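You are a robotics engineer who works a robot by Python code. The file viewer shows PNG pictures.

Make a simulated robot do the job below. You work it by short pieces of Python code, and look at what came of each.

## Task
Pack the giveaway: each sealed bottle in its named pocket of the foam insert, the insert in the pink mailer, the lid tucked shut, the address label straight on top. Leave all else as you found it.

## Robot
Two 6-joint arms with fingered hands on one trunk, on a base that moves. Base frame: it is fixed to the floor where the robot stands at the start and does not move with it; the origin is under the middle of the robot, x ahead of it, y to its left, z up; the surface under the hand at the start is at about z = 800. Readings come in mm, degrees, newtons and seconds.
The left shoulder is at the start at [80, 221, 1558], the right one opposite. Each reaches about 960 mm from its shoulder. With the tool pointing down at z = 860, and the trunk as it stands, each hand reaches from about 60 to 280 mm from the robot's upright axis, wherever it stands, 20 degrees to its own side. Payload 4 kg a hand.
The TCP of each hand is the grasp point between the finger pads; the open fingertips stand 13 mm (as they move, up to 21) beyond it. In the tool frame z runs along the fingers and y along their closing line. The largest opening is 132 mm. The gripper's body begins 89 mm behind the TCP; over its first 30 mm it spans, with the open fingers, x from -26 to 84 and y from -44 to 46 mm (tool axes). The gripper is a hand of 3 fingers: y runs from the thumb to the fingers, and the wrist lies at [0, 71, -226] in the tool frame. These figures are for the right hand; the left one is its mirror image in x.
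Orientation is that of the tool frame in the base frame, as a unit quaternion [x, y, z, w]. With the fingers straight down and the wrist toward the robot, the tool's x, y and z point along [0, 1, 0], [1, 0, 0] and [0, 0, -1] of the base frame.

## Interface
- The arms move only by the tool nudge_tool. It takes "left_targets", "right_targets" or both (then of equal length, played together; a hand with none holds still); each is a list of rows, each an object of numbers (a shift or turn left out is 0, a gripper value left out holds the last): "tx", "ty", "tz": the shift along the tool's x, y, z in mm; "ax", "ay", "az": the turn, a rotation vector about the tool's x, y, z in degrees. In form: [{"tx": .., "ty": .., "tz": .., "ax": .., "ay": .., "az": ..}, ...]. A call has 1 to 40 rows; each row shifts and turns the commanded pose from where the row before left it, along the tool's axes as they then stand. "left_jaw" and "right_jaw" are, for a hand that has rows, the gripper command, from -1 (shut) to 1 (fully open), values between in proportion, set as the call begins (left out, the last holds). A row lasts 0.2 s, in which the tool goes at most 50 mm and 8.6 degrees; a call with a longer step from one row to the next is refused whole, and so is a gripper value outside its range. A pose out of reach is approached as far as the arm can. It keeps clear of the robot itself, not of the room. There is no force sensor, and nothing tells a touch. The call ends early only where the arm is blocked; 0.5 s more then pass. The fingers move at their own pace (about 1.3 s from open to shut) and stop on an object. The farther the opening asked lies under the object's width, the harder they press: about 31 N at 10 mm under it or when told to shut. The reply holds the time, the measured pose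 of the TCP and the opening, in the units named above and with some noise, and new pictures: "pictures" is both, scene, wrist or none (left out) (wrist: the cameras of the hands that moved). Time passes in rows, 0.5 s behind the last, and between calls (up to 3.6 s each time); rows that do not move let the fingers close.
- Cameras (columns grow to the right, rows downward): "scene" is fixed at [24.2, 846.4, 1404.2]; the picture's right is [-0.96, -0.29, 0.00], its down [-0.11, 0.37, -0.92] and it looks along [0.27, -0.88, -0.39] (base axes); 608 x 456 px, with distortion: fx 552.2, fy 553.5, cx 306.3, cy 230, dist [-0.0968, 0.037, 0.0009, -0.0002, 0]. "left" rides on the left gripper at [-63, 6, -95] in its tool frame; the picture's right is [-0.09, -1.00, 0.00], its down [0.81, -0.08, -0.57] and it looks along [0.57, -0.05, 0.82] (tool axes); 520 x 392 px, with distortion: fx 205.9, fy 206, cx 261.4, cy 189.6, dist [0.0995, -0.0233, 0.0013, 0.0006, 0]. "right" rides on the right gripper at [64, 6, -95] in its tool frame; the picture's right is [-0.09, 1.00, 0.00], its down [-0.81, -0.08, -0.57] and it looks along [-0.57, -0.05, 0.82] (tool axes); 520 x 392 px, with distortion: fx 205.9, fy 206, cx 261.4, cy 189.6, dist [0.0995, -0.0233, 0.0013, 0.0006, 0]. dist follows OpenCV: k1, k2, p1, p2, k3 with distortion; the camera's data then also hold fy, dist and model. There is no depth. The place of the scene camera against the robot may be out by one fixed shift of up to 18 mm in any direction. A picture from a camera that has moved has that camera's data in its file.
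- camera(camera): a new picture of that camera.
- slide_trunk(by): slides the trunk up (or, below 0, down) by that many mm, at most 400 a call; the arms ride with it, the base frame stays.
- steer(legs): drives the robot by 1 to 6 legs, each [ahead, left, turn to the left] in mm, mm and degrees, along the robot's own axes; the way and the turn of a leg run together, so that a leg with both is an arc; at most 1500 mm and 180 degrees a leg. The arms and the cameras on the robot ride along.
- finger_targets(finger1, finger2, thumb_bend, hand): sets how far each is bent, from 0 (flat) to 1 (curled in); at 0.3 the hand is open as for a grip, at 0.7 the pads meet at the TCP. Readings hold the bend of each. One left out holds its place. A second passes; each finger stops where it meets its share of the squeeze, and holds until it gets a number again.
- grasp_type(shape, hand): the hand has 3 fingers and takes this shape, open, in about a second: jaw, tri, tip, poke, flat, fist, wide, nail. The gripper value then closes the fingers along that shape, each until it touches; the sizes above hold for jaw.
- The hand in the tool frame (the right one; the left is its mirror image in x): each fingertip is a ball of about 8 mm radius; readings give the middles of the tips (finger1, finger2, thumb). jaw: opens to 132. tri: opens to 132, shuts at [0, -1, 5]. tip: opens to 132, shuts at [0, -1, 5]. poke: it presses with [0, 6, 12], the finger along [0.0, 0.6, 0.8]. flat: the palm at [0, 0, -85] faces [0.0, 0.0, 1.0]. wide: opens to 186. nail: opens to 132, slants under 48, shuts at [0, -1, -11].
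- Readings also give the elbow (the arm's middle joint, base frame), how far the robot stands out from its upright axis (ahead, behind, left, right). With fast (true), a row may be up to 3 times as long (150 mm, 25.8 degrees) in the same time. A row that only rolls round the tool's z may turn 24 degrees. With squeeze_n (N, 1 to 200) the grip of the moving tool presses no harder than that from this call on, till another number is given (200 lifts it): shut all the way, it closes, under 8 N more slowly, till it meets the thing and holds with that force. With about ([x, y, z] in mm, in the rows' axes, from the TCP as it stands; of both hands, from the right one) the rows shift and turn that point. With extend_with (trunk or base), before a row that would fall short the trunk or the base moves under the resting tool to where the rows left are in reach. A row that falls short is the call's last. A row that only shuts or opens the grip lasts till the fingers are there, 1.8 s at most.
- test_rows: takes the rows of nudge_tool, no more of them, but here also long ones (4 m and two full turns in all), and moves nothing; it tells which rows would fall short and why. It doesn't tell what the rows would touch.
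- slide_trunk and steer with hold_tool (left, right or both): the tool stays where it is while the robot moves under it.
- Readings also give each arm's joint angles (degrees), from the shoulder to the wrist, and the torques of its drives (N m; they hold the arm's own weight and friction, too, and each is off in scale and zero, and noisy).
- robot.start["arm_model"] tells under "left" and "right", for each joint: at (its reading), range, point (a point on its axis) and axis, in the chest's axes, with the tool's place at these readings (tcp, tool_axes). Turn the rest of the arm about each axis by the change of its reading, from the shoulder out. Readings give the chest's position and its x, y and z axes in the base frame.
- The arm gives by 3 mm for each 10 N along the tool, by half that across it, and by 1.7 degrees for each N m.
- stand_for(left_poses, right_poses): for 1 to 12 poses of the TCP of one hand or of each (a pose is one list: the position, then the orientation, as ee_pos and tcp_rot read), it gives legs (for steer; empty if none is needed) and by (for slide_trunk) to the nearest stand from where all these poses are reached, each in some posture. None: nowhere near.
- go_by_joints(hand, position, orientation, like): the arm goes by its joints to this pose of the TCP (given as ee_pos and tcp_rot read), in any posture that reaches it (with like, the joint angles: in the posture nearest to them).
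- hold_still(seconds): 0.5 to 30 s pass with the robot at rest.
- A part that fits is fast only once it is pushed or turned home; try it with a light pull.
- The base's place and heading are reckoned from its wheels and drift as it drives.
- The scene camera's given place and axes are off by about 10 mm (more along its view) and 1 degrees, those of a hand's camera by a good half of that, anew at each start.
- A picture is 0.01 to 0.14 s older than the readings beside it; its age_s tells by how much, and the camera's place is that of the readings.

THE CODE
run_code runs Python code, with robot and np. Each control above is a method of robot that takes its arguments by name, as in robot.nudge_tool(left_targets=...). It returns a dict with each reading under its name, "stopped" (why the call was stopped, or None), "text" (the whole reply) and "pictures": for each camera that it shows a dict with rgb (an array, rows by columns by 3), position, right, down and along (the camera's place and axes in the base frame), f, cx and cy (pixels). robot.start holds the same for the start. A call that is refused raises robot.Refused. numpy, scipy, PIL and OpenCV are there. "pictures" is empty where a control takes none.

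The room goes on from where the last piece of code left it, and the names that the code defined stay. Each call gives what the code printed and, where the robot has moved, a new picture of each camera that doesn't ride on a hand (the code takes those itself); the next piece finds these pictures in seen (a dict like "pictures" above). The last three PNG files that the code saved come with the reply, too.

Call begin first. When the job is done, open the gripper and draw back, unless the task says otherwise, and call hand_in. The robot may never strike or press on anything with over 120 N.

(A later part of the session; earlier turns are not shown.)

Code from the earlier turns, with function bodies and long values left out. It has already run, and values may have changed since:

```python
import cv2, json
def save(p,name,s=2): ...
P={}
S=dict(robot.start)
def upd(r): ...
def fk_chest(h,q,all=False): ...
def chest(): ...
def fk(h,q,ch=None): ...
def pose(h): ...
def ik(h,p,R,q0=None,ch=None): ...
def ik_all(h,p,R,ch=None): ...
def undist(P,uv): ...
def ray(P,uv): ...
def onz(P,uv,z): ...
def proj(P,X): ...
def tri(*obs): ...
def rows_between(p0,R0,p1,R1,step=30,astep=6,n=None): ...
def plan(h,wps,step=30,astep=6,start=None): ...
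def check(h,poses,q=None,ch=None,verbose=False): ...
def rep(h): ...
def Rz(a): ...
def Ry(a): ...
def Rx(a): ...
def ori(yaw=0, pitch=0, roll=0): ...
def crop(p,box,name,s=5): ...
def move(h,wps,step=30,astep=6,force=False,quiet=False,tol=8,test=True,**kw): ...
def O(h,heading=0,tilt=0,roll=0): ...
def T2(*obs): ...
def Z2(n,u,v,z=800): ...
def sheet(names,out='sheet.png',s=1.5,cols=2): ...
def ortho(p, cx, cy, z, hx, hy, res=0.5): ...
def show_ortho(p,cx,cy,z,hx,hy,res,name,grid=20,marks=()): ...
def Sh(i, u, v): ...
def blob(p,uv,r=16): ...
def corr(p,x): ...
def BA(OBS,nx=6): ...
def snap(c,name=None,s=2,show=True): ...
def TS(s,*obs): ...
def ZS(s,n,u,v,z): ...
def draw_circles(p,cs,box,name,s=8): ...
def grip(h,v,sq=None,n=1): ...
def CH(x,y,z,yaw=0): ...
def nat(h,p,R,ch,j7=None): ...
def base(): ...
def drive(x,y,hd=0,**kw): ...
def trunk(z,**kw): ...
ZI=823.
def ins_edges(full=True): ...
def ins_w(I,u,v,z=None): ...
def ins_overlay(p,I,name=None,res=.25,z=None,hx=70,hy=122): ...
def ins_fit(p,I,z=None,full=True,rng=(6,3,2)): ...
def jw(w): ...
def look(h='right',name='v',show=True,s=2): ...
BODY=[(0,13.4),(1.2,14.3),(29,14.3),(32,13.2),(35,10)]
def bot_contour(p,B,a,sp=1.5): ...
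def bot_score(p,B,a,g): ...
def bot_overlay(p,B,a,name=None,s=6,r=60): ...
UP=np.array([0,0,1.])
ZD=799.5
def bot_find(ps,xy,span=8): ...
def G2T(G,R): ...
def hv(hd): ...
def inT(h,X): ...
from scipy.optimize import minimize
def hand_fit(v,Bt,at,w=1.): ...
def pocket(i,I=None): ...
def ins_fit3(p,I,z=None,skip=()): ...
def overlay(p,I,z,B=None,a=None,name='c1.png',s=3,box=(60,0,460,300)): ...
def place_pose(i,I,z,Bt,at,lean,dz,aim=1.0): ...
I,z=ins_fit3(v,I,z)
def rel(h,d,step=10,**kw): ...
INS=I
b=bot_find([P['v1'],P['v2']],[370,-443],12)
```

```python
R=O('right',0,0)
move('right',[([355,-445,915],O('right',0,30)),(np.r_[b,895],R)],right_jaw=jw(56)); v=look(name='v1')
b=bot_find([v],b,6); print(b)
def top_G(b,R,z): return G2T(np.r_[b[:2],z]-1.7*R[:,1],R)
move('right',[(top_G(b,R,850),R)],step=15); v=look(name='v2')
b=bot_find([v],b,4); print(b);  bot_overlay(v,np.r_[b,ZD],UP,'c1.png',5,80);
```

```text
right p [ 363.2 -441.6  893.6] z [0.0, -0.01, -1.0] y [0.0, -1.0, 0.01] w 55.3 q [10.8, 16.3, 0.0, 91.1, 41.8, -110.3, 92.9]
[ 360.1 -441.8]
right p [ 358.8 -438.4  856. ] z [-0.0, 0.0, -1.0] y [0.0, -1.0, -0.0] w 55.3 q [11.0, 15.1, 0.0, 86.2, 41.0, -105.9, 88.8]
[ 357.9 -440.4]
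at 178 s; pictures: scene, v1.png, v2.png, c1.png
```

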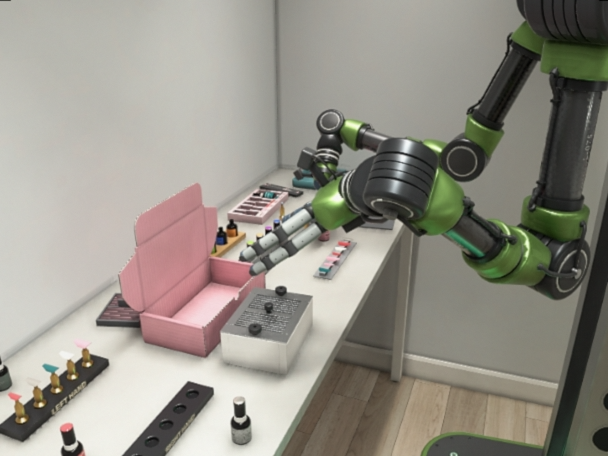

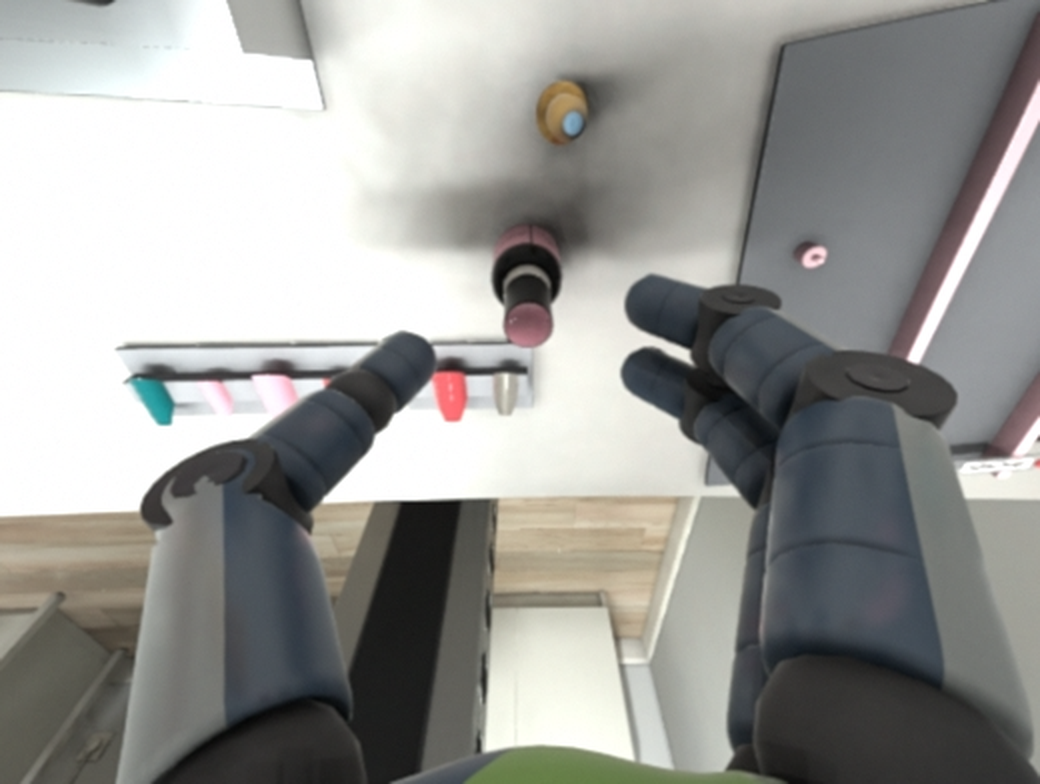

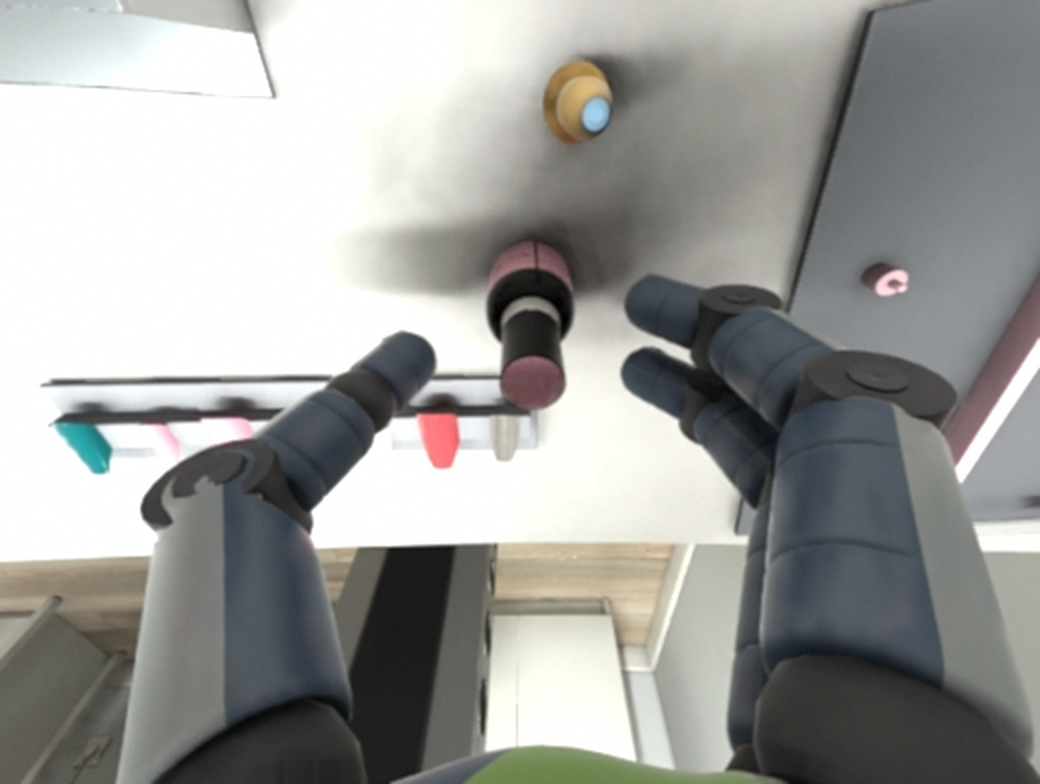

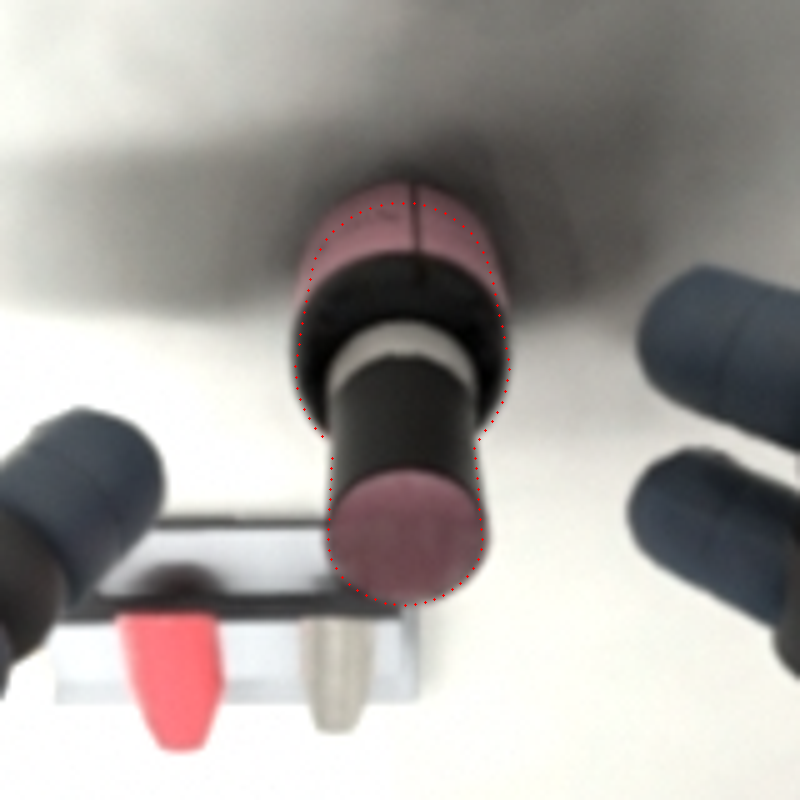

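```python
CAP=[(35,8.6),(42,8.6),(43,8.0),(68.7,8.0),(70.6,6.5)]
b=np.array([359.5,-440.4])
move('right',[(top_G(b,R,822),R)],step=10)
print(grip('right',jw(40)),grip('right',-1,sq=7),S['right_fingertips']); zg=pose('right')[0][2]
rel('right',[0,0,25],8,squeeze_n=10); look(name='v1')
rel('right',[0,0,50],20)
move('right',[([370,-560,905],None)]); print(S['right_grip_width'])
drive(-60,-270); rep('right'); look(name='v2');
```

```text
right p [ 359.9 -439.2  825. ] z [-0.0, 0.0, -1.0] y [-0.01, -1.0, 0.0] w 55.3 q [11.0, 15.1, 0.0, 81.2, 40.2, -101.8, 85.8]
40.3 23.8 [[11.9, 19.3, 5.2], [-12.1, 17.6, 4.8], [-0.7, -20.9, 4.1]]
right p [ 360.6 -439.3  849.3] z [-0.0, -0.0, -1.0] y [-0.01, -1.0, 0.0] w 24.1 q [10.8, 14.9, 0.0, 85.5, 40.9, -104.8, 88.7]
right p [ 360.1 -439.5  900. ] z [-0.0, -0.0, -1.0] y [-0.01, -1.0, 0.0] w 24.1 q [11.0, 16.0, 0.0, 92.4, 42.6, -110.9, 94.2]
NOT MOVED: ik err 8.53352043462761 jump 2.8463754160110426 [  23.4   23.5    0.    80.9   40.9 -115.    81.8]
Traceback (most recent call last):
  File "code44", line 8, in <module>
    move('right',[([370,-560,905],None)]); print(S['right_grip_width'])
    ~~~~^^^^^^^^^^^^^^^^^^^^^^^^^^^^^^^^^
  File "code7", line 7, in move
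    print('NOT MOVED: ik err',w,'jump',j,q); raise RuntimeError('ik')
                                             ^^^^^^^^^^^^^^^^^^^^^^^^
RuntimeError: ik
at 185 s; pictures: scene, v1.png
```

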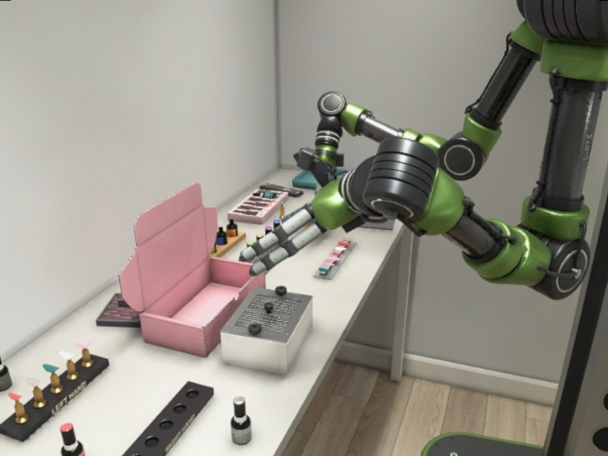

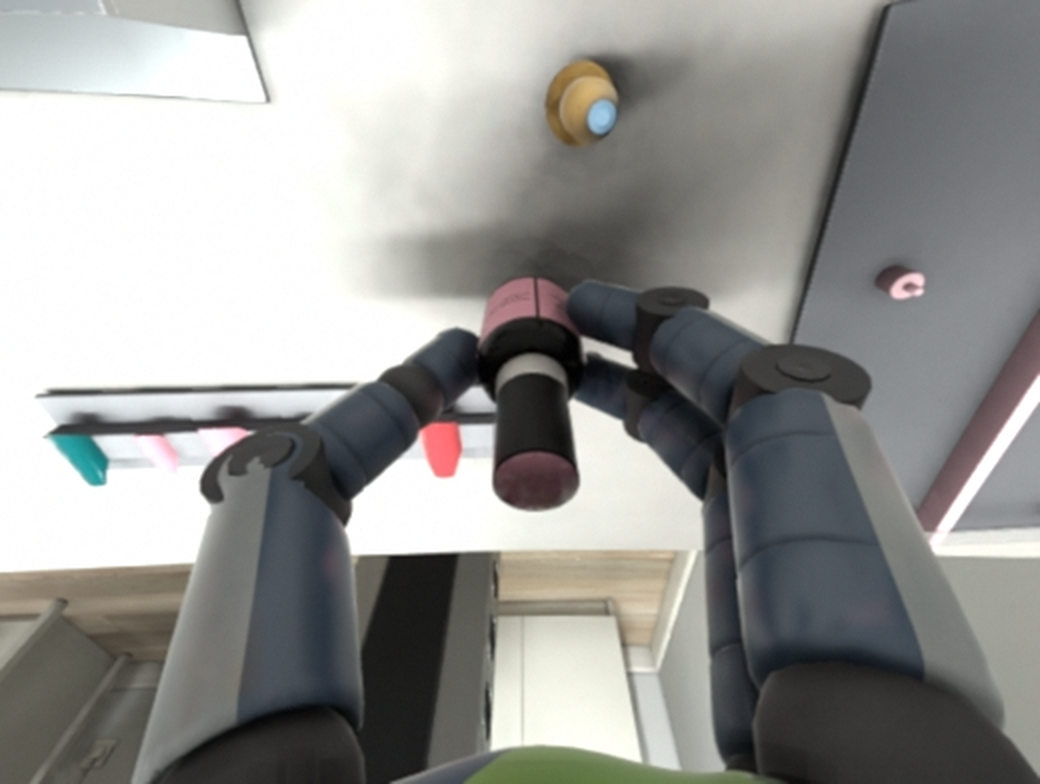

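```python
move('right',[([345,-550,900],O('right',-35,0))]); print(S['right_grip_width'])
drive(-50,-260); rep('right')
move('right',[([465,-628,850],O('right',-35,0))],step=20); v=look(name='v1'); print(ins_fit(v,INS) if False else '')
move('right',[([465,-628,zg+5],None,10),([465,-628,zg-.5],None,3)]); look(name='v2');
```

```text
right p [ 344.2 -549.6  899.8] z [0.0, 0.0, -1.0] y [-0.57, -0.82, -0.0] w 24.1 q [24.6, 12.6, 0.0, 96.9, 40.0, -98.3, 110.2]
24.1
base [ -46.6 -263.2    0.2] None [-43.7, -265.2, 1405.4]
right p [ 491.2 -613.1  897. ] z [0.0, 0.0, -1.0] y [-0.56, -0.83, -0.0] w 24.1 q [24.6, 12.7, 0.0, 96.8, 40.0, -98.4, 110.1]
right p [ 465.2 -628.4  850.8] z [0.0, 0.0, -1.0] y [-0.57, -0.82, -0.0] w 24.1 q [27.8, 9.0, 0.0, 93.5, 40.0, -94.7, 103.5]

right p [ 465.1 -627.2  825.6] z [0.0, 0.0, -1.0] y [-0.57, -0.82, -0.0] w 24.1 q [27.7, 8.6, 0.0, 89.8, 39.8, -91.5, 101.0]
at 192 s; pictures: scene, v1.png, v2.png
```

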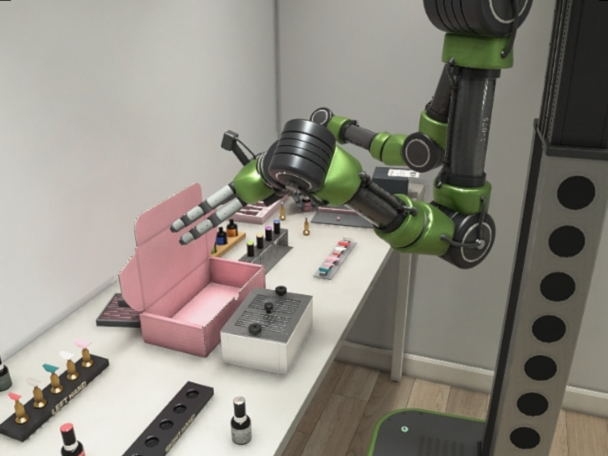

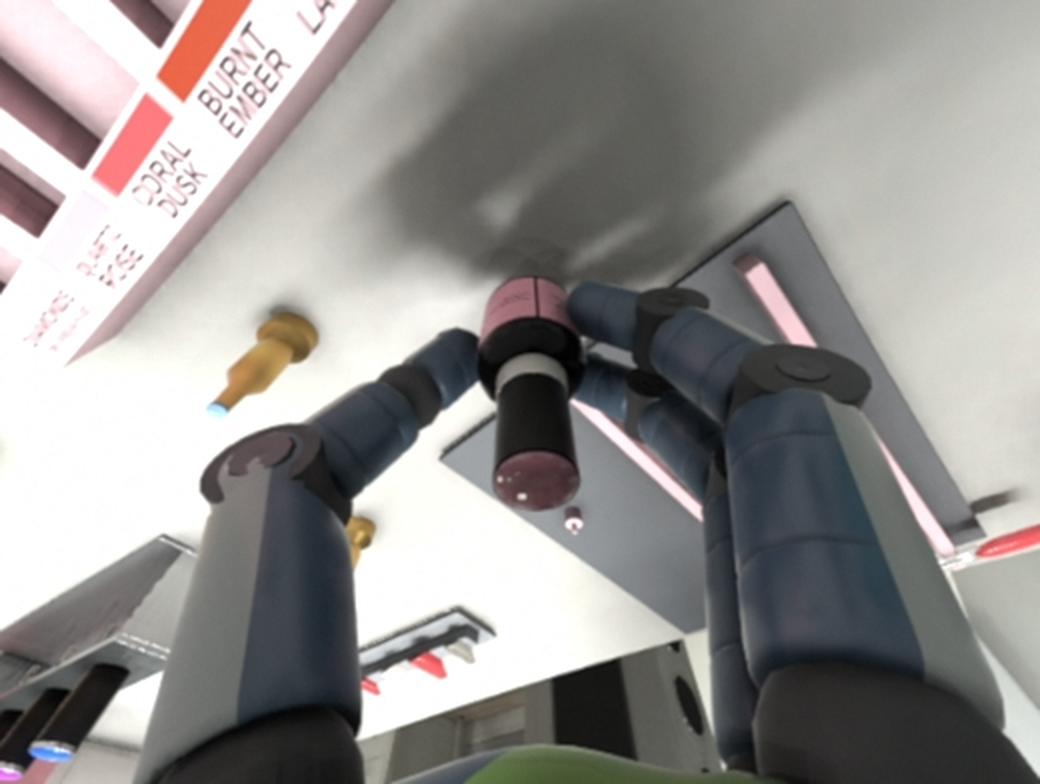

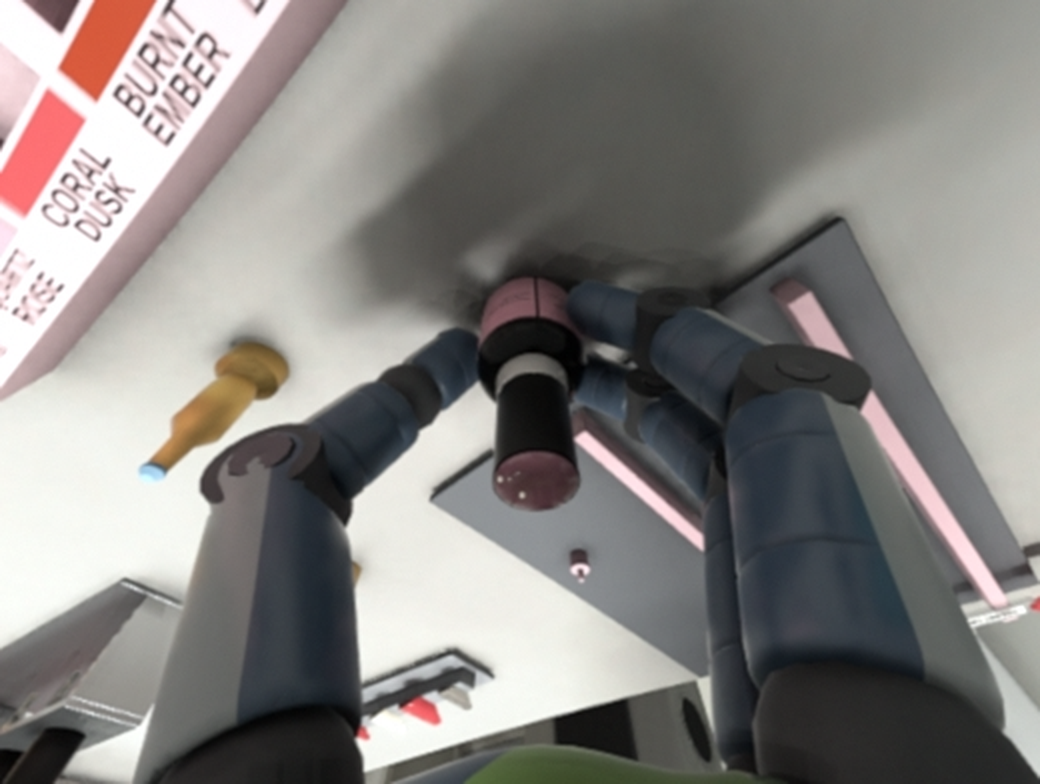

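```python
move('right',[([465,-628,zg+5],None),([488,-630,zg+5],None),([488,-630,zg-1],None,3)],step=10)
grip('right',jw(56)); p,R=pose('right'); b=(p+1.7*R[:,1])[:2]
rel('right',[0,0,75],20)
def pregrasp(b,hd,t=72):
    R=O('right',hd,t)
    move('right',[(G2T(np.r_[b,885]-hv(hd)*45,O('right',hd,t-6)),O('right',hd,t-6))],right_jaw=jw(58)); v=look(name='v1',show=False)
    b=bot_find([v],b,10)
    move('right',[(G2T(np.r_[b,832]-hv(hd)*22,R),R)],step=15); v=look(name='v1')
    b=bot_find([v],b,4); print(b); bot_overlay(v,np.r_[b,ZD],UP,'c1.png',5,80); return b
hd=-10; b=pregrasp(b,hd)
```

```text
right p [ 487.5 -630.9  824.1] z [0.0, 0.0, -1.0] y [-0.57, -0.82, -0.0] w 24.2 q [26.8, 11.9, 0.0, 85.2, 39.7, -90.0, 100.9]
right p [ 484.1 -628.7  897.7] z [0.0, 0.0, -1.0] y [-0.57, -0.82, -0.0] w 55.4 q [26.7, 12.8, 0.0, 96.3, 40.3, -99.2, 108.7]
right p [ 440.2 -622.1  886.8] z [0.9, -0.16, -0.41] y [-0.18, -0.98, 0.0] w 57.2 q [42.2, -18.5, 0.0, 105.3, 71.8, -73.9, 17.8]
right p [ 461.9 -626.1  833.8] z [0.93, -0.17, -0.31] y [-0.18, -0.98, 0.0] w 57.2 q [40.6, -13.8, 0.0, 88.5, 80.8, -68.8, 0.5]
[ 491.  -632.9]
at 202 s; pictures: scene, v1.png, c1.png
```

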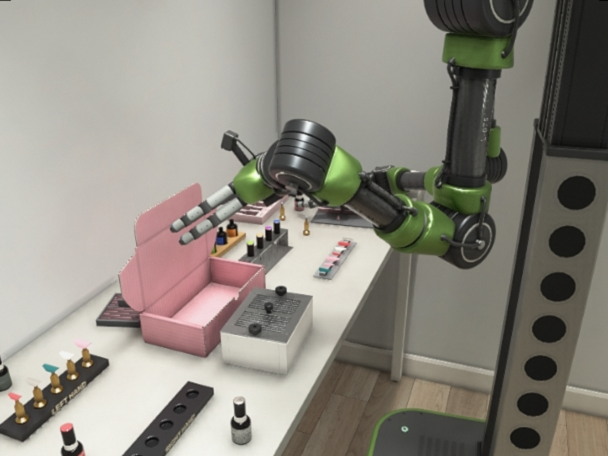

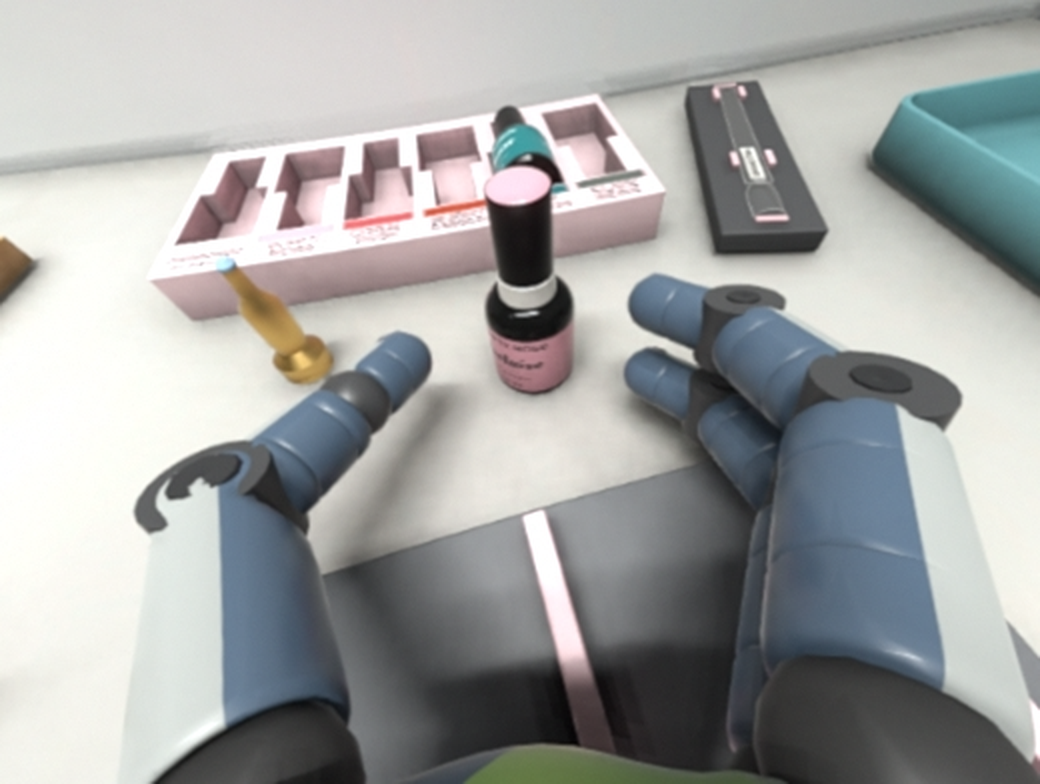

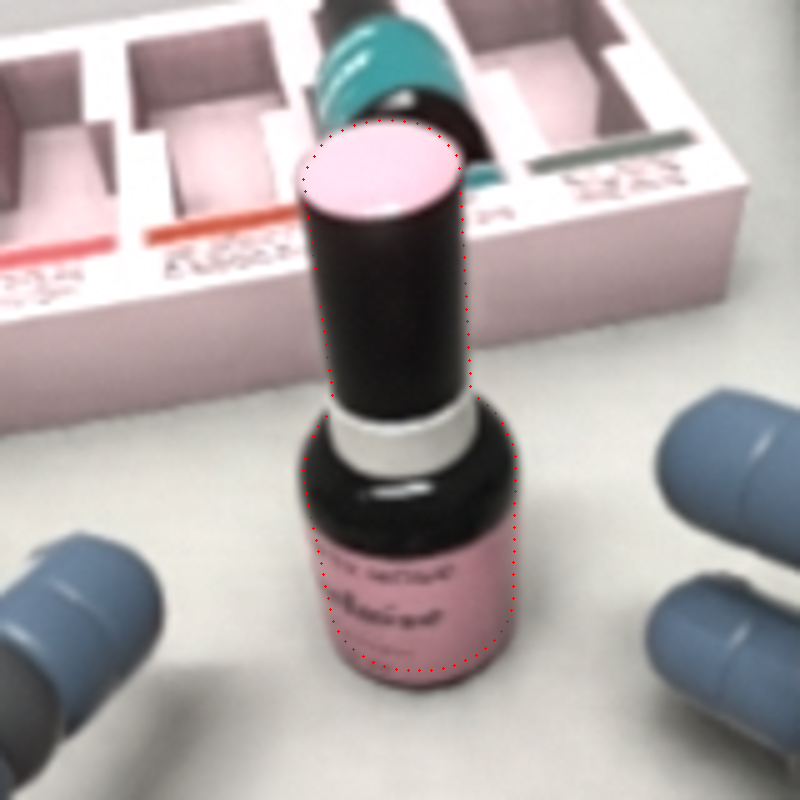

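```python
v=P['v1']; g=cv2.GaussianBlur(v['rgb'].astype(np.float32),(0,0),.7)
def setprof(L,rb,rc,hs):
    global BODY,CAP
    BODY=[(0,rb-1),(1.2,rb),(hs-6,rb),(hs-3,rb-1.1),(hs,rb-4.3)]; CAP=[(hs,rc+.5),(hs+7,rc+.5),(hs+8,rc),(L-1.6,rc),(L,rc-1.5)]
def f(x):
    setprof(*x[2:]); return -bot_score(v,np.r_[x[:2],ZD],UP,g)
for k in range(3):
    x0=np.array([489,-632.6,72,14.3,8,35.5])+np.random.randn(6)*.4
    s=minimize(f,x0,method='Nelder-Mead',options=dict(initial_simplex=np.vstack([x0,x0+np.diag([1,1,1,.4,.4,1.])]),maxfev=600)); print(s.x.round(1),s.fun)
setprof(*s.x[2:]); bot_overlay(v,np.r_[s.x[:2],ZD],UP,'c1.png',5,80)
print(ins_fit3(v,ins_fit(v,INS)))
```

```text
[ 488.  -632.3   72.    15.     8.    36. ] -9.446203231811523
[ 490.1 -632.6   71.1   14.8    8.    35.6] -9.087418556213379
[ 487.6 -632.3   72.5   14.8    7.7   37. ] -9.520666122436523
insert [602.26, -599.03, -1.08, 823.44] 7.9
(array([ 602.3, -599. ,   -1.1]), np.float64(823.4359234676863))
at 202 s; pictures: c1.png
```

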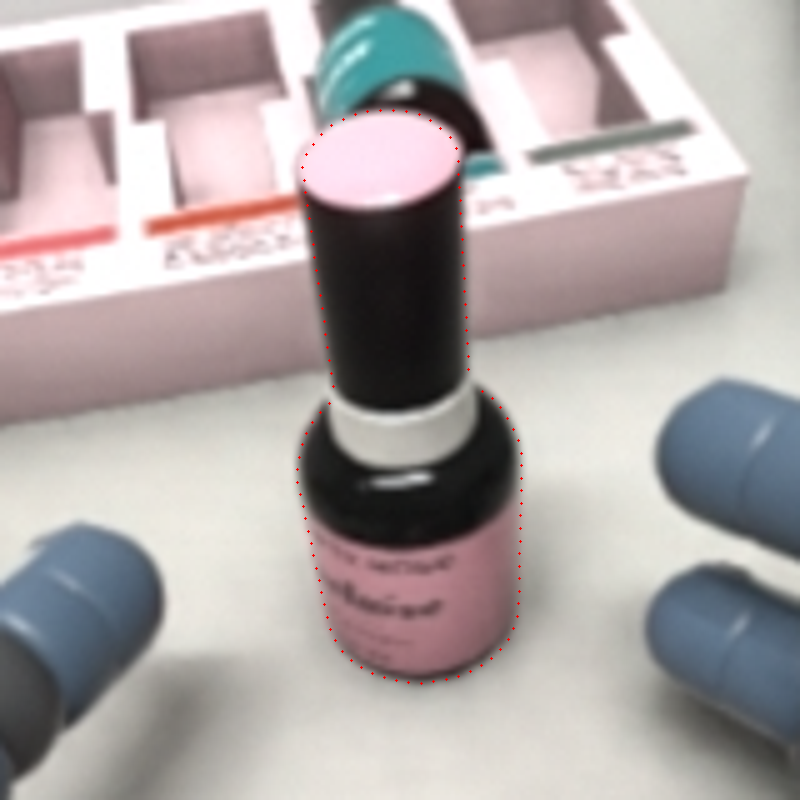

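```python
setprof(71.8,14.5,7.9,36.5); INS=np.array([602.3,-599,-1.1])
def sidegrasp(b,hd,t=72):
    R=O('right',hd,t); G=np.r_[b,ZD+20.6]-hv(hd)*.5
    move('right',[(G2T(G,R),R)],step=8); v=look(name='v1',show=False)
    b2=bot_find([v],b,3); d=np.r_[b2-b,0]
    if np.linalg.norm(d)>1.8: print('refine',d); move('right',[(G2T(G+d,R),R)],step=8)
    print(grip('right',jw(40)),grip('right',-1,sq=7),S['right_fingertips'])
    v=look(name='v2',show=False); b3=bot_find([v],b2,3); p,R=v['tcp']
    Bt=R.T@(np.r_[b3,ZD]-p); at=R.T@UP; print('in hand',Bt)
    move('right',[(p+[0,0,30],None,10),(p+[0,0,90],None,20)],squeeze_n=10)
    v=look(name='v2',show=False); B1,a1=hand_fit(v,Bt,at,3); p,R=v['tcp']; bot_overlay(v,p+R@B1,R@a1,'c1.png',5,90); print(S['right_fingertips'])
    return B1,a1
Bh,ah=sidegrasp(np.array([488,-632.3]),hd)
wps=[([550,-590,950],O('right',0,50)),([560,-560,950],O('right',0,48,90)),([590,-545,930],O('right',0,35,179)),([620,-546,890],O('right',0,14,180))]
rows,ps=plan('right',wps,astep=8); print(len(rows)); print(check('right',ps,verbose=True))
```

```text
right p [ 483.7 -632.   821.7] z [0.94, -0.16, -0.31] y [-0.17, -0.99, -0.0] w 57.2 q [39.1, -9.7, 0.0, 82.4, 82.3, -67.6, -1.8]
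39.1 25.6 [[12.1, 19.0, 4.5], [-12.8, 20.9, 4.8], [-0.5, -22.4, 4.1]]
in hand [-20.1   0.2   9.9]
right p [ 485.4 -632.   910.5] z [0.94, -0.16, -0.31] y [-0.17, -0.99, -0.0] w 26.1 q [38.9, -13.5, 0.0, 101.3, 76.4, -70.3, 14.4]
in-hand change [ 1.1 -0.2 -0.3  1.1  0.2] score 8.3
[[12.1, 19.0, 4.5], [-12.8, 20.9, 4.8], [0.3, -20.9, 4.1]]
31
[ 501.5 -621.5  920.4] [ 35.5 -10.2   0.  103.1  70.  -72.3  24.7] 0.0
[ 517.7 -611.   930.2] [ 32.6  -6.8   0.  104.8  64.7 -75.9  34.3] 0.0
[ 533.9 -600.5  940.1] [ 29.9  -2.7   0.  105.3  60.4 -80.5  42.9] 0.0
[ 550. -590.  950.] [ 27.3   2.    0.  104.6  57.3 -85.5  50.5] 0.0
[ 550.8 -587.5  950. ] [ 27.2   0.9   0.  104.7  60.1 -81.   55.3] 0.0
[ 551.7 -585.   950. ] [ 26.9  -0.2   0.  104.9  62.7 -76.3  59.9] 0.0
[ 552.5 -582.5  950. ] [ 26.4  -1.3   0.  105.1  64.9 -71.2  64.5] 0.0
[ 553.3 -580.   950. ] [ 25.7  -2.4   0.  105.4  66.8 -65.9  69.1] 0.0
[ 554.2 -577.5  950. ] [ 24.9  -3.5   0.  105.7  68.4 -60.3  73.8] 0.0
[ 555. -575.  950.] [ 23.8  -4.6   0.  106.   69.5 -54.4  78.6] 0.0
[ 555.8 -572.5  950. ] [ 22.5  -5.6   0.  106.4  70.2 -48.4  83.7] 0.0
[ 556.7 -570.   950. ] [ 21.1  -6.5   0.  106.7  70.2 -42.1  89.3] 0.0
[ 557.5 -567.5  950. ] [ 19.5  -7.3   0.  107.1  69.2 -35.8  95.8] 0.0
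[ 558.3 -565.   950. ] [ 17.8  -7.9   0.  107.5  66.6 -29.5 103.8] 0.0
[ 559.2 -562.5  950. ] [ 15.9  -8.4   0.  107.8  61.2 -23.3 114.5] 0.0
[ 560. -560.  950.] [ 13.9  -8.8   0.  108.1  50.4 -17.8 130.5] 0.0
[ 562.5 -558.8  948.3] [ 11.4  -8.5   0.  108.2  24.3 -14.2 161. ] 0.0
[ 565.  -557.5  946.7] [ 12.4  -8.2   0.  107.4  18.1 -13.7 172. ] 17.6
[ 567.5 -556.2  945. ] [ 14.5  -8.    0.  105.8  23.3 -12.7 172. ] 42.6
[ 570.  -555.   943.3] [ 16.2  -8.    0.  103.9  28.5 -11.  172. ] 67.2
[ 572.5 -553.8  941.7] [ 17.5  -8.1   0.  101.5  33.9  -8.4 172. ] 91.2
[ 575.  -552.5  940. ] [ 18.2  -8.1   0.   98.6  39.5  -5.  172. ] 114.4
[ 577.5 -551.2  938.3] [ 18.1  -7.9   0.   95.2  45.7  -0.5 172. ] 136.3
[ 580.  -550.   936.7] [ -0.2   0.6   0.  104.9 132.9  53.8  84. ] 0.0
[ 582.5 -548.8  935. ] [ -0.8   2.5   0.  103.8 133.6  60.2  88.4] 0.0
[ 585.  -547.5  933.3] [ -1.1   4.5   0.  102.7 134.7  66.3  92.6] 0.0
[ 587.5 -546.2  931.7] [ -1.1   6.5   0.  101.3 136.2  72.2  96.8] 0.0
[ 590. -545.  930.] [ -0.9   8.5   0.   99.9 138.2  77.7 100.9] 0.0
[ 600.  -545.3  916.7] [ -0.8  13.6   0.   93.4 139.   82.   97.4] 0.0
[ 610.  -545.7  903.3] [ -0.7  19.    0.   85.4 139.5  85.5  94.6] 0.0
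[ 620. -546.  890.] [ -0.6  24.9   0.   75.7 139.8  88.1  92.7] 0.0
(np.float64(136.334182243976), np.float64(88.03345278593275), array([ -0.6,  24.9,   0. ,  75.7, 139.8,  88.1,  92.7]))
at 209 s; pictures: scene, c1.png
```

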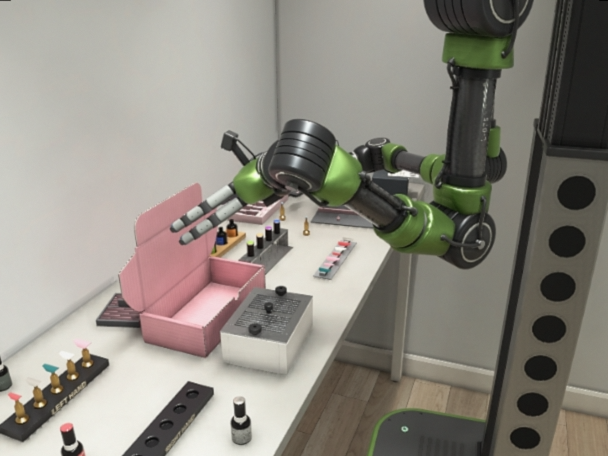

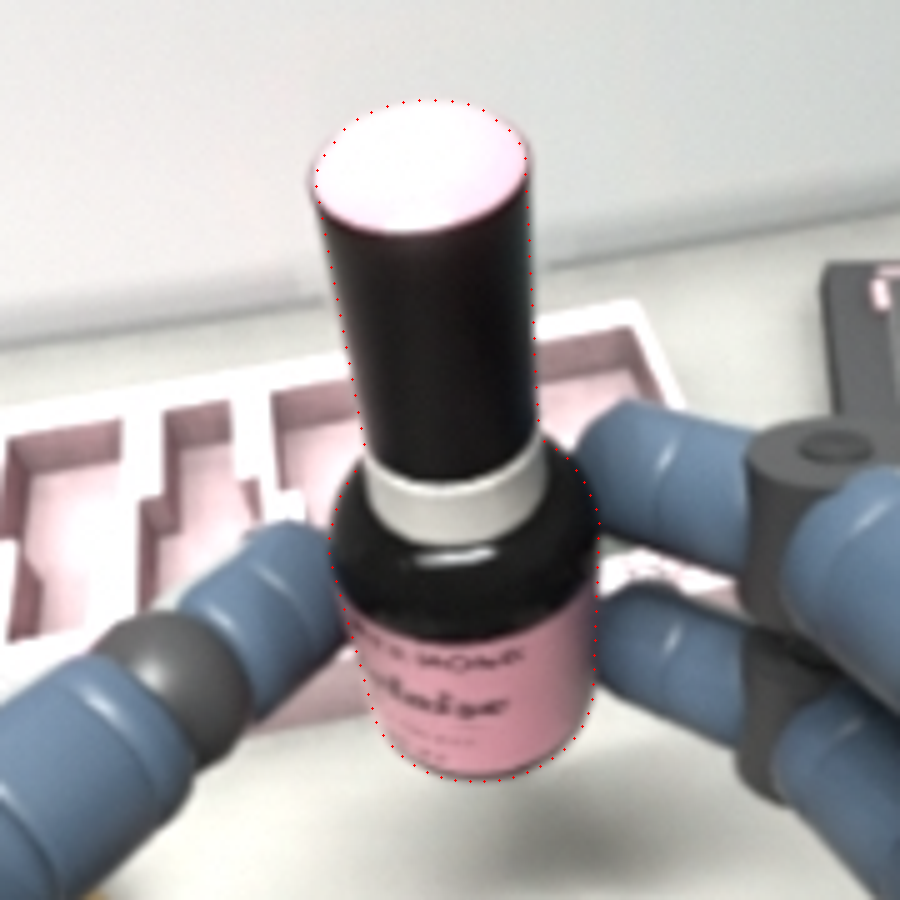

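```python
def flipwps(x=560,y=-530,z=950): return [([x,y,z],O('right',0,58)),([x,y,z],O('right',0,62,-90)),([x+10,y,z-10],O('right',0,42,-160)),([x+50,y-10,z-55],O('right',0,16,-180))]
wps=flipwps()
rows,ps=plan('right',wps,astep=8); print(len(rows)); print(check('right',ps,verbose=True)); print(robot.test_rows(right_targets=rows)['text'])
```

```text
32
[ 500.3 -611.6  918.4] [ 34.3 -11.8   0.  102.5  72.6 -69.2  20.8] 0.0
[ 515.2 -591.2  926.3] [ 30.2 -10.3   0.  104.3  69.  -69.1  27.3] 0.0
[ 530.2 -570.8  934.2] [ 26.4  -8.4   0.  105.5  65.4 -69.7  33.6] 0.0
[ 545.1 -550.4  942.1] [ 22.8  -6.1   0.  106.1  62.2 -70.8  39.7] 0.0
[ 560. -530.  950.] [ 19.4  -3.3   0.  106.2  59.3 -72.4  45.4] 0.0
[ 560. -530.  950.] [ 18.9  -2.7   0.  106.7  55.2 -75.7  41.8] 0.0
[ 560. -530.  950.] [ 18.4  -2.1   0.  107.2  51.  -78.6  38. ] 0.0
[ 560. -530.  950.] [ 17.6  -1.6   0.  107.8  46.6 -81.3  34. ] 0.0
[ 560. -530.  950.] [ 16.8  -1.1   0.  108.3  42.1 -83.7  29.9] 0.0
[ 560. -530.  950.] [ 15.9  -0.7   0.  108.8  37.5 -85.7  25.6] 0.0
[ 560. -530.  950.] [ 14.9  -0.5   0.  109.4  32.7 -87.4  21.2] 0.0
[ 560. -530.  950.] [ 13.7  -0.3   0.  109.8  27.9 -88.8  16.7] 0.0
[ 560. -530.  950.] [ 12.6  -0.1   0.  110.3  22.9 -89.7  12.1] 0.0
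[ 560. -530.  950.] [ 11.4  -0.1   0.  110.7  17.9 -90.2   7.4] 0.0
[ 560. -530.  950.] [ 10.1  -0.2   0.  111.   12.9 -90.3   2.7] 0.0
[ 560. -530.  950.] [  8.8  -0.4   0.  111.3   7.8 -90.   -2.1] 0.0
[ 560. -530.  950.] [  7.6  -0.6   0.  111.6   2.8 -89.3  -6.8] 0.0
[ 561. -530.  949.] [  6.8   0.4   0.  111.1  -1.3 -90.9 -12.2] 0.0
[ 562. -530.  948.] [  6.    1.3   0.  110.7  -5.4 -92.2 -17.6] 0.0
[ 563. -530.  947.] [  5.    2.1   0.  110.1  -9.6 -93.  -23. ] 0.0
[ 564. -530.  946.] [  4.    2.9   0.  109.5 -13.9 -93.4 -28.5] 0.0
[ 565. -530.  945.] [  3.    3.6   0.  108.9 -18.1 -93.4 -33.9] 0.0
[ 566. -530.  944.] [  1.9   4.2   0.  108.2 -22.4 -93.  -39.2] 0.0
[ 567. -530.  943.] [  0.8   4.7   0.  107.5 -26.5 -92.2 -44.5] 0.0
[ 568. -530.  942.] [ -0.3   5.1   0.  106.8 -30.6 -91.  -49.6] 0.0
[ 569. -530.  941.] [ -1.4   5.4   0.  106.  -34.5 -89.5 -54.6] 0.0
[ 570. -530.  940.] [ -2.5   5.6   0.  105.3 -38.3 -87.7 -59.5] 0.0
[ 578. -532.  931.] [ -1.9   8.7   0.  101.5 -38.3 -88.4 -65.8] 0.0
[ 586. -534.  922.] [ -1.5  11.8   0.   97.1 -38.5 -88.9 -71.6] 0.0
[ 594. -536.  913.] [ -1.3  15.1   0.   92.2 -38.9 -89.1 -77.1] 0.0
[ 602. -538.  904.] [ -1.2  18.5   0.   86.8 -39.6 -89.  -82.2] 0.0
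[ 610. -540.  895.] [ -1.3  22.1   0.   80.6 -40.4 -88.6 -86.8] 0.0
(np.float64(1.4505969582516113e-11), np.float64(6.466503680100402), array([ -1.3,  22.1,   0. ,  80.6, -40.4, -88.6, -86.8]))
every row is in reach
right fingertips at the last pose, as now bent (base frame): [[599.0, -521.0, 888.0], [622.0, -520.0, 895.0], [610.0, -562.0, 893.0]]
at 209 s; pictures: scene
```

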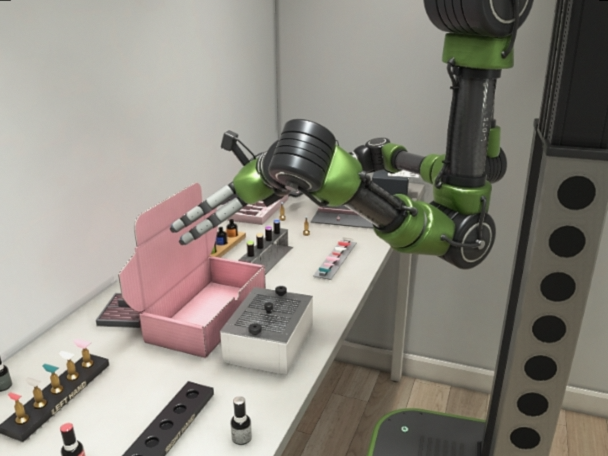

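```python
move('right',wps,astep=8)
def lineup(i,I,Bh,ah,lean=10,z=ZI):
    p,R=place_pose(i,I,z,Bh,ah,lean,32); move('right',[(p,R)],step=15)
    v=look(name='v2',show=False); I=ins_fit(v,I,rng=(9,2)); I,z=ins_fit3(v,I,z)
    p,R=place_pose(i,I,z,Bh,ah,lean,11); move('right',[(p,R)],step=10)
    v=look(name='v2',show=False); I,z=ins_fit3(v,I,z); B2,a2=hand_fit(v,Bh,ah,5); p,R=v['tcp']; overlay(v,I,z,p+R@B2,R@a2)
    print(B2,a2.round(3).tolist(),'to go',place_pose(i,I,z,B2,a2,lean,.8,.8)[0]-p)
    return I,z,B2,a2
INS,z,Bh,ah=lineup(2,INS,Bh,ah,11)
```

```text
right p [ 608.4 -539.5  897.1] z [0.28, -0.0, -0.96] y [-0.0, 1.0, -0.0] w 26.2 q [-1.4, 21.0, 0.0, 83.2, -40.5, -89.3, -87.6]
right p [ 624.2 -547.3  869.6] z [0.19, -0.01, -0.98] y [0.02, 1.0, -0.0] w 26.2 q [-0.6, 26.8, 0.0, 70.4, -40.4, -88.3, -86.0]
insert [603.29, -598.58, -1.76, 823.35] 6.64
right p [ 625.7 -546.3  850.1] z [0.19, -0.01, -0.98] y [0.03, 1.0, -0.0] w 26.2 q [-0.7, 27.2, 0.0, 66.5, -40.6, -86.0, -83.2]
insert [602.61, -599.01, -1.07, 822.53] 6.05
in-hand change [ 1.  -1.1  0.7 -0.6 -0.1] score 7.2
[-18.   -1.1  10.4] [0.949, -0.001, -0.314] to go [ -0.4   0.5 -11.6]
at 219 s; pictures: scene, c1.png
```

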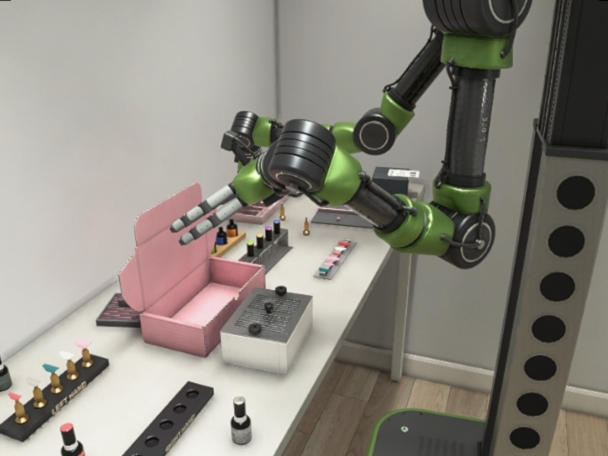

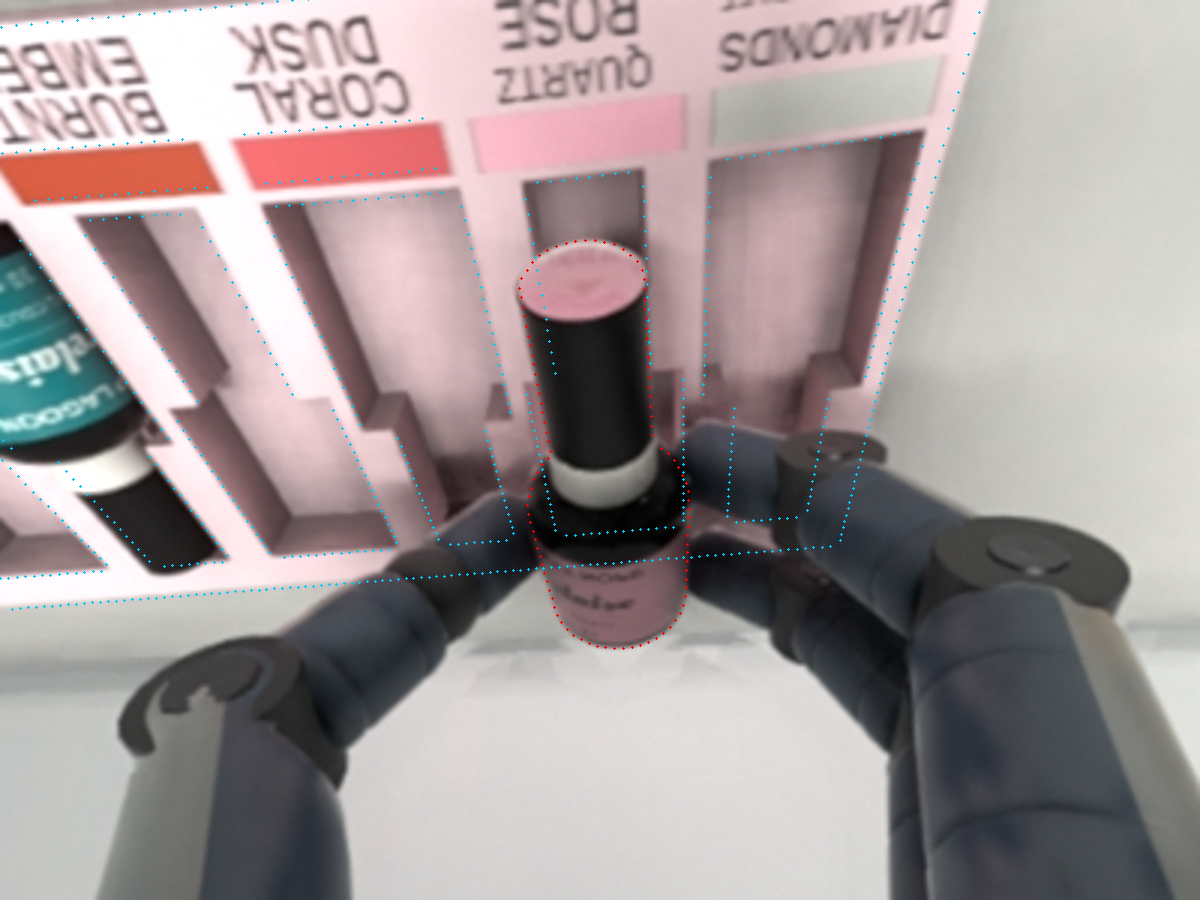

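```python
def drop(i,I,z,Bh,ah,lean=10,dz=.8,aim=.8,op=36):
    p,R=place_pose(i,I,z,Bh,ah,lean,dz+1.5,aim); move('right',[(p,R)],step=5)
    v=look(name='v2',show=False); I,z=ins_fit3(v,I,z); p,R=v['tcp']
    d=place_pose(i,I,z,Bh,ah,lean,dz,aim)[0]-p; print('last',d)
    assert np.linalg.norm(d)<6
    dt=R.T@d; upd(robot.nudge_tool(right_targets=[dict(tx=float(dt[0]),ty=float(dt[1]),tz=float(dt[2]))]))
    print(grip('right',jw(op),n=3)); look(name='v1')
    rel('right',-R[:,2]*35); look(name='v2')
    return I,z
INS,z=drop(2,INS,z,Bh+[-.5,0,0],ah,11)
```

```text
right p [ 626.  -545.6  841.8] z [0.19, -0.0, -0.98] y [0.02, 1.0, 0.0] w 26.3 q [-0.8, 27.3, 0.0, 64.8, -40.6, -84.6, -82.5]
insert [603.18, -598.12, -1.2, 822.33] 5.75
last [-0.5  0.7 -3.5]
33.4
right p [ 617.2 -545.8  869.5] z [0.19, -0.0, -0.98] y [0.02, 1.0, 0.0] w 35.6 q [-0.7, 25.6, 0.0, 72.5, -40.3, -89.1, -86.4]
at 225 s; pictures: scene, v1.png, v2.png
```

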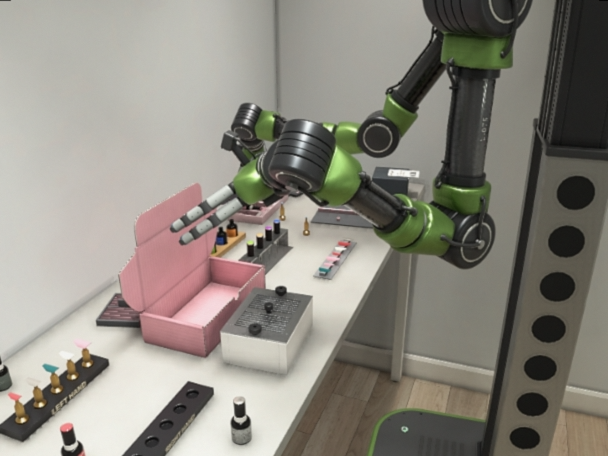

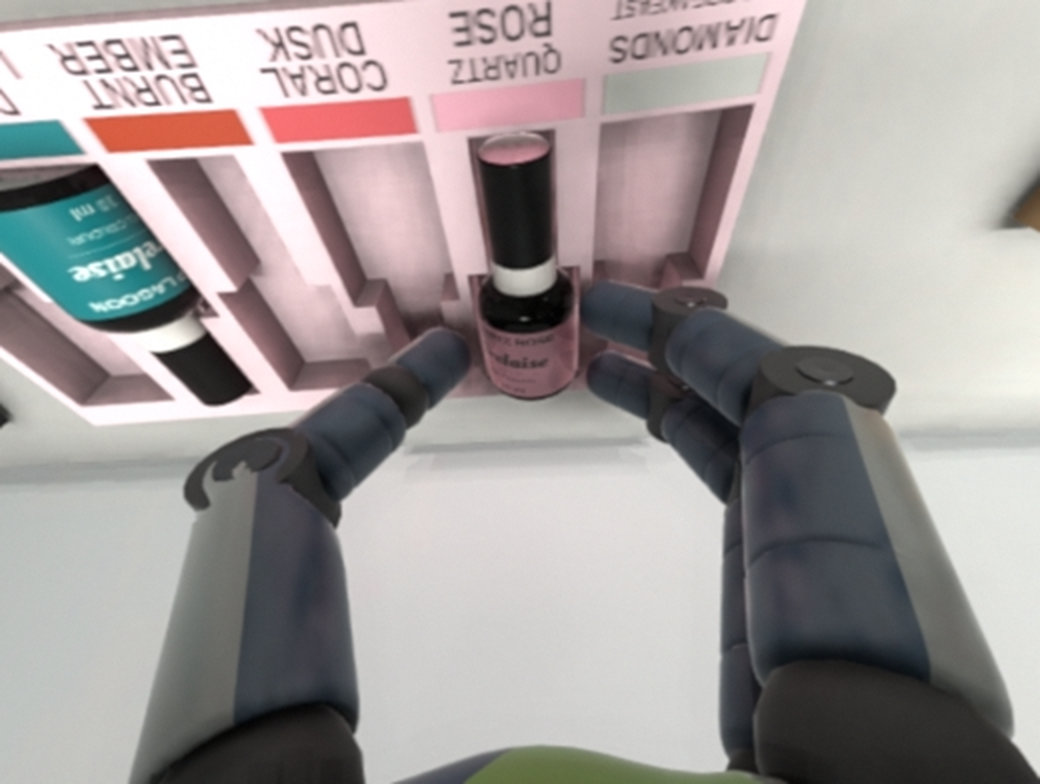

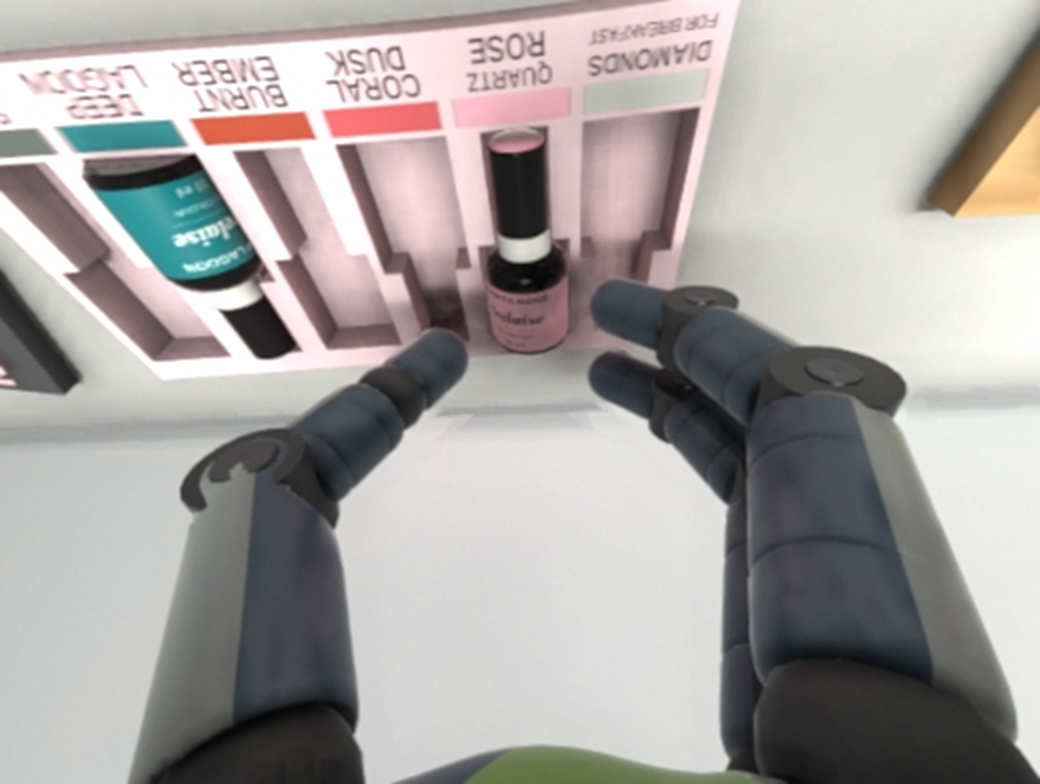

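```python
move('right',flipwps()[::-1],astep=8,right_jaw=jw(110))
move('right',[([500,-520,1000],O('right',0,50))])
for wp in (([330,260,1130],O('left',70,85)),([200,350,1130],O('left',100,90))):
    print(ik('left',np.array(wp[0],float),wp[1]))
    rows,ps=plan('left',[wp]); print(check('left',ps), robot.test_rows(left_targets=rows)['text'])
```

```text
right p [ 559.8 -529.1  951. ] z [0.85, -0.01, -0.53] y [-0.01, -1.0, 0.0] w 111.5 q [19.3, -4.0, 0.0, 107.5, 59.0, -72.3, 46.1]
right p [ 501.9 -519.5 1000.4] z [0.77, 0.0, -0.64] y [-0.0, -1.0, -0.01] w 111.5 q [20.3, -7.4, 0.0, 123.6, 54.2, -85.3, 62.1]
(array([ 35.4, -26.9,   0. , 139.2,  12.8, -26.8,  81.2]), np.float64(7.563982836923213e-13))
(np.float64(4.889572484777884e-12), np.float64(12.357246873868498), array([ 35.4, -26.9,   0. , 139.2,  12.8, -26.8,  81.2])) left hand would fall short: row 7, 8, 9, 10, 11, 12, 13 (row 7: the arm would meet the robot's body; short by 10.0 mm and 4.0 degrees; the last pose is in reach with the trunk moved by -50.0 mm; with extend_with the robot looks for a place from which the rows are in reach)
left fingertips at the last pose, as now bent (base frame): [[264.0, 291.0, 1140.0], [263.0, 289.0, 1117.0], [403.0, 238.0, 1129.0]]
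(array([ 47.6, -25. ,   0. , 134.7, -32.4, -23. , 120.2]), np.float64(1.2570115615622303e-11))
(np.float64(2.256857646216032e-10), np.float64(15.250114623897856), array([ 47.6, -25. ,   0. , 134.7, -32.4, -23. , 120.2])) left hand would fall short: row 7, 8, 9, 10, 11, 12, 13, 14, 15, 16, 17, 18 (row 7: the arm would meet the robot's body; short by 9.0 mm and 3.0 degrees; the last pose is in reach with the trunk moved by -50.0 mm; with extend_with the robot looks for a place from which the rows are in reach)
left fingertips at the last pose, as now bent (base frame): [[127.0, 343.0, 1141.0], [127.0, 343.0, 1117.0], [274.0, 367.0, 1129.0]]
at 233 s; pictures: scene
```

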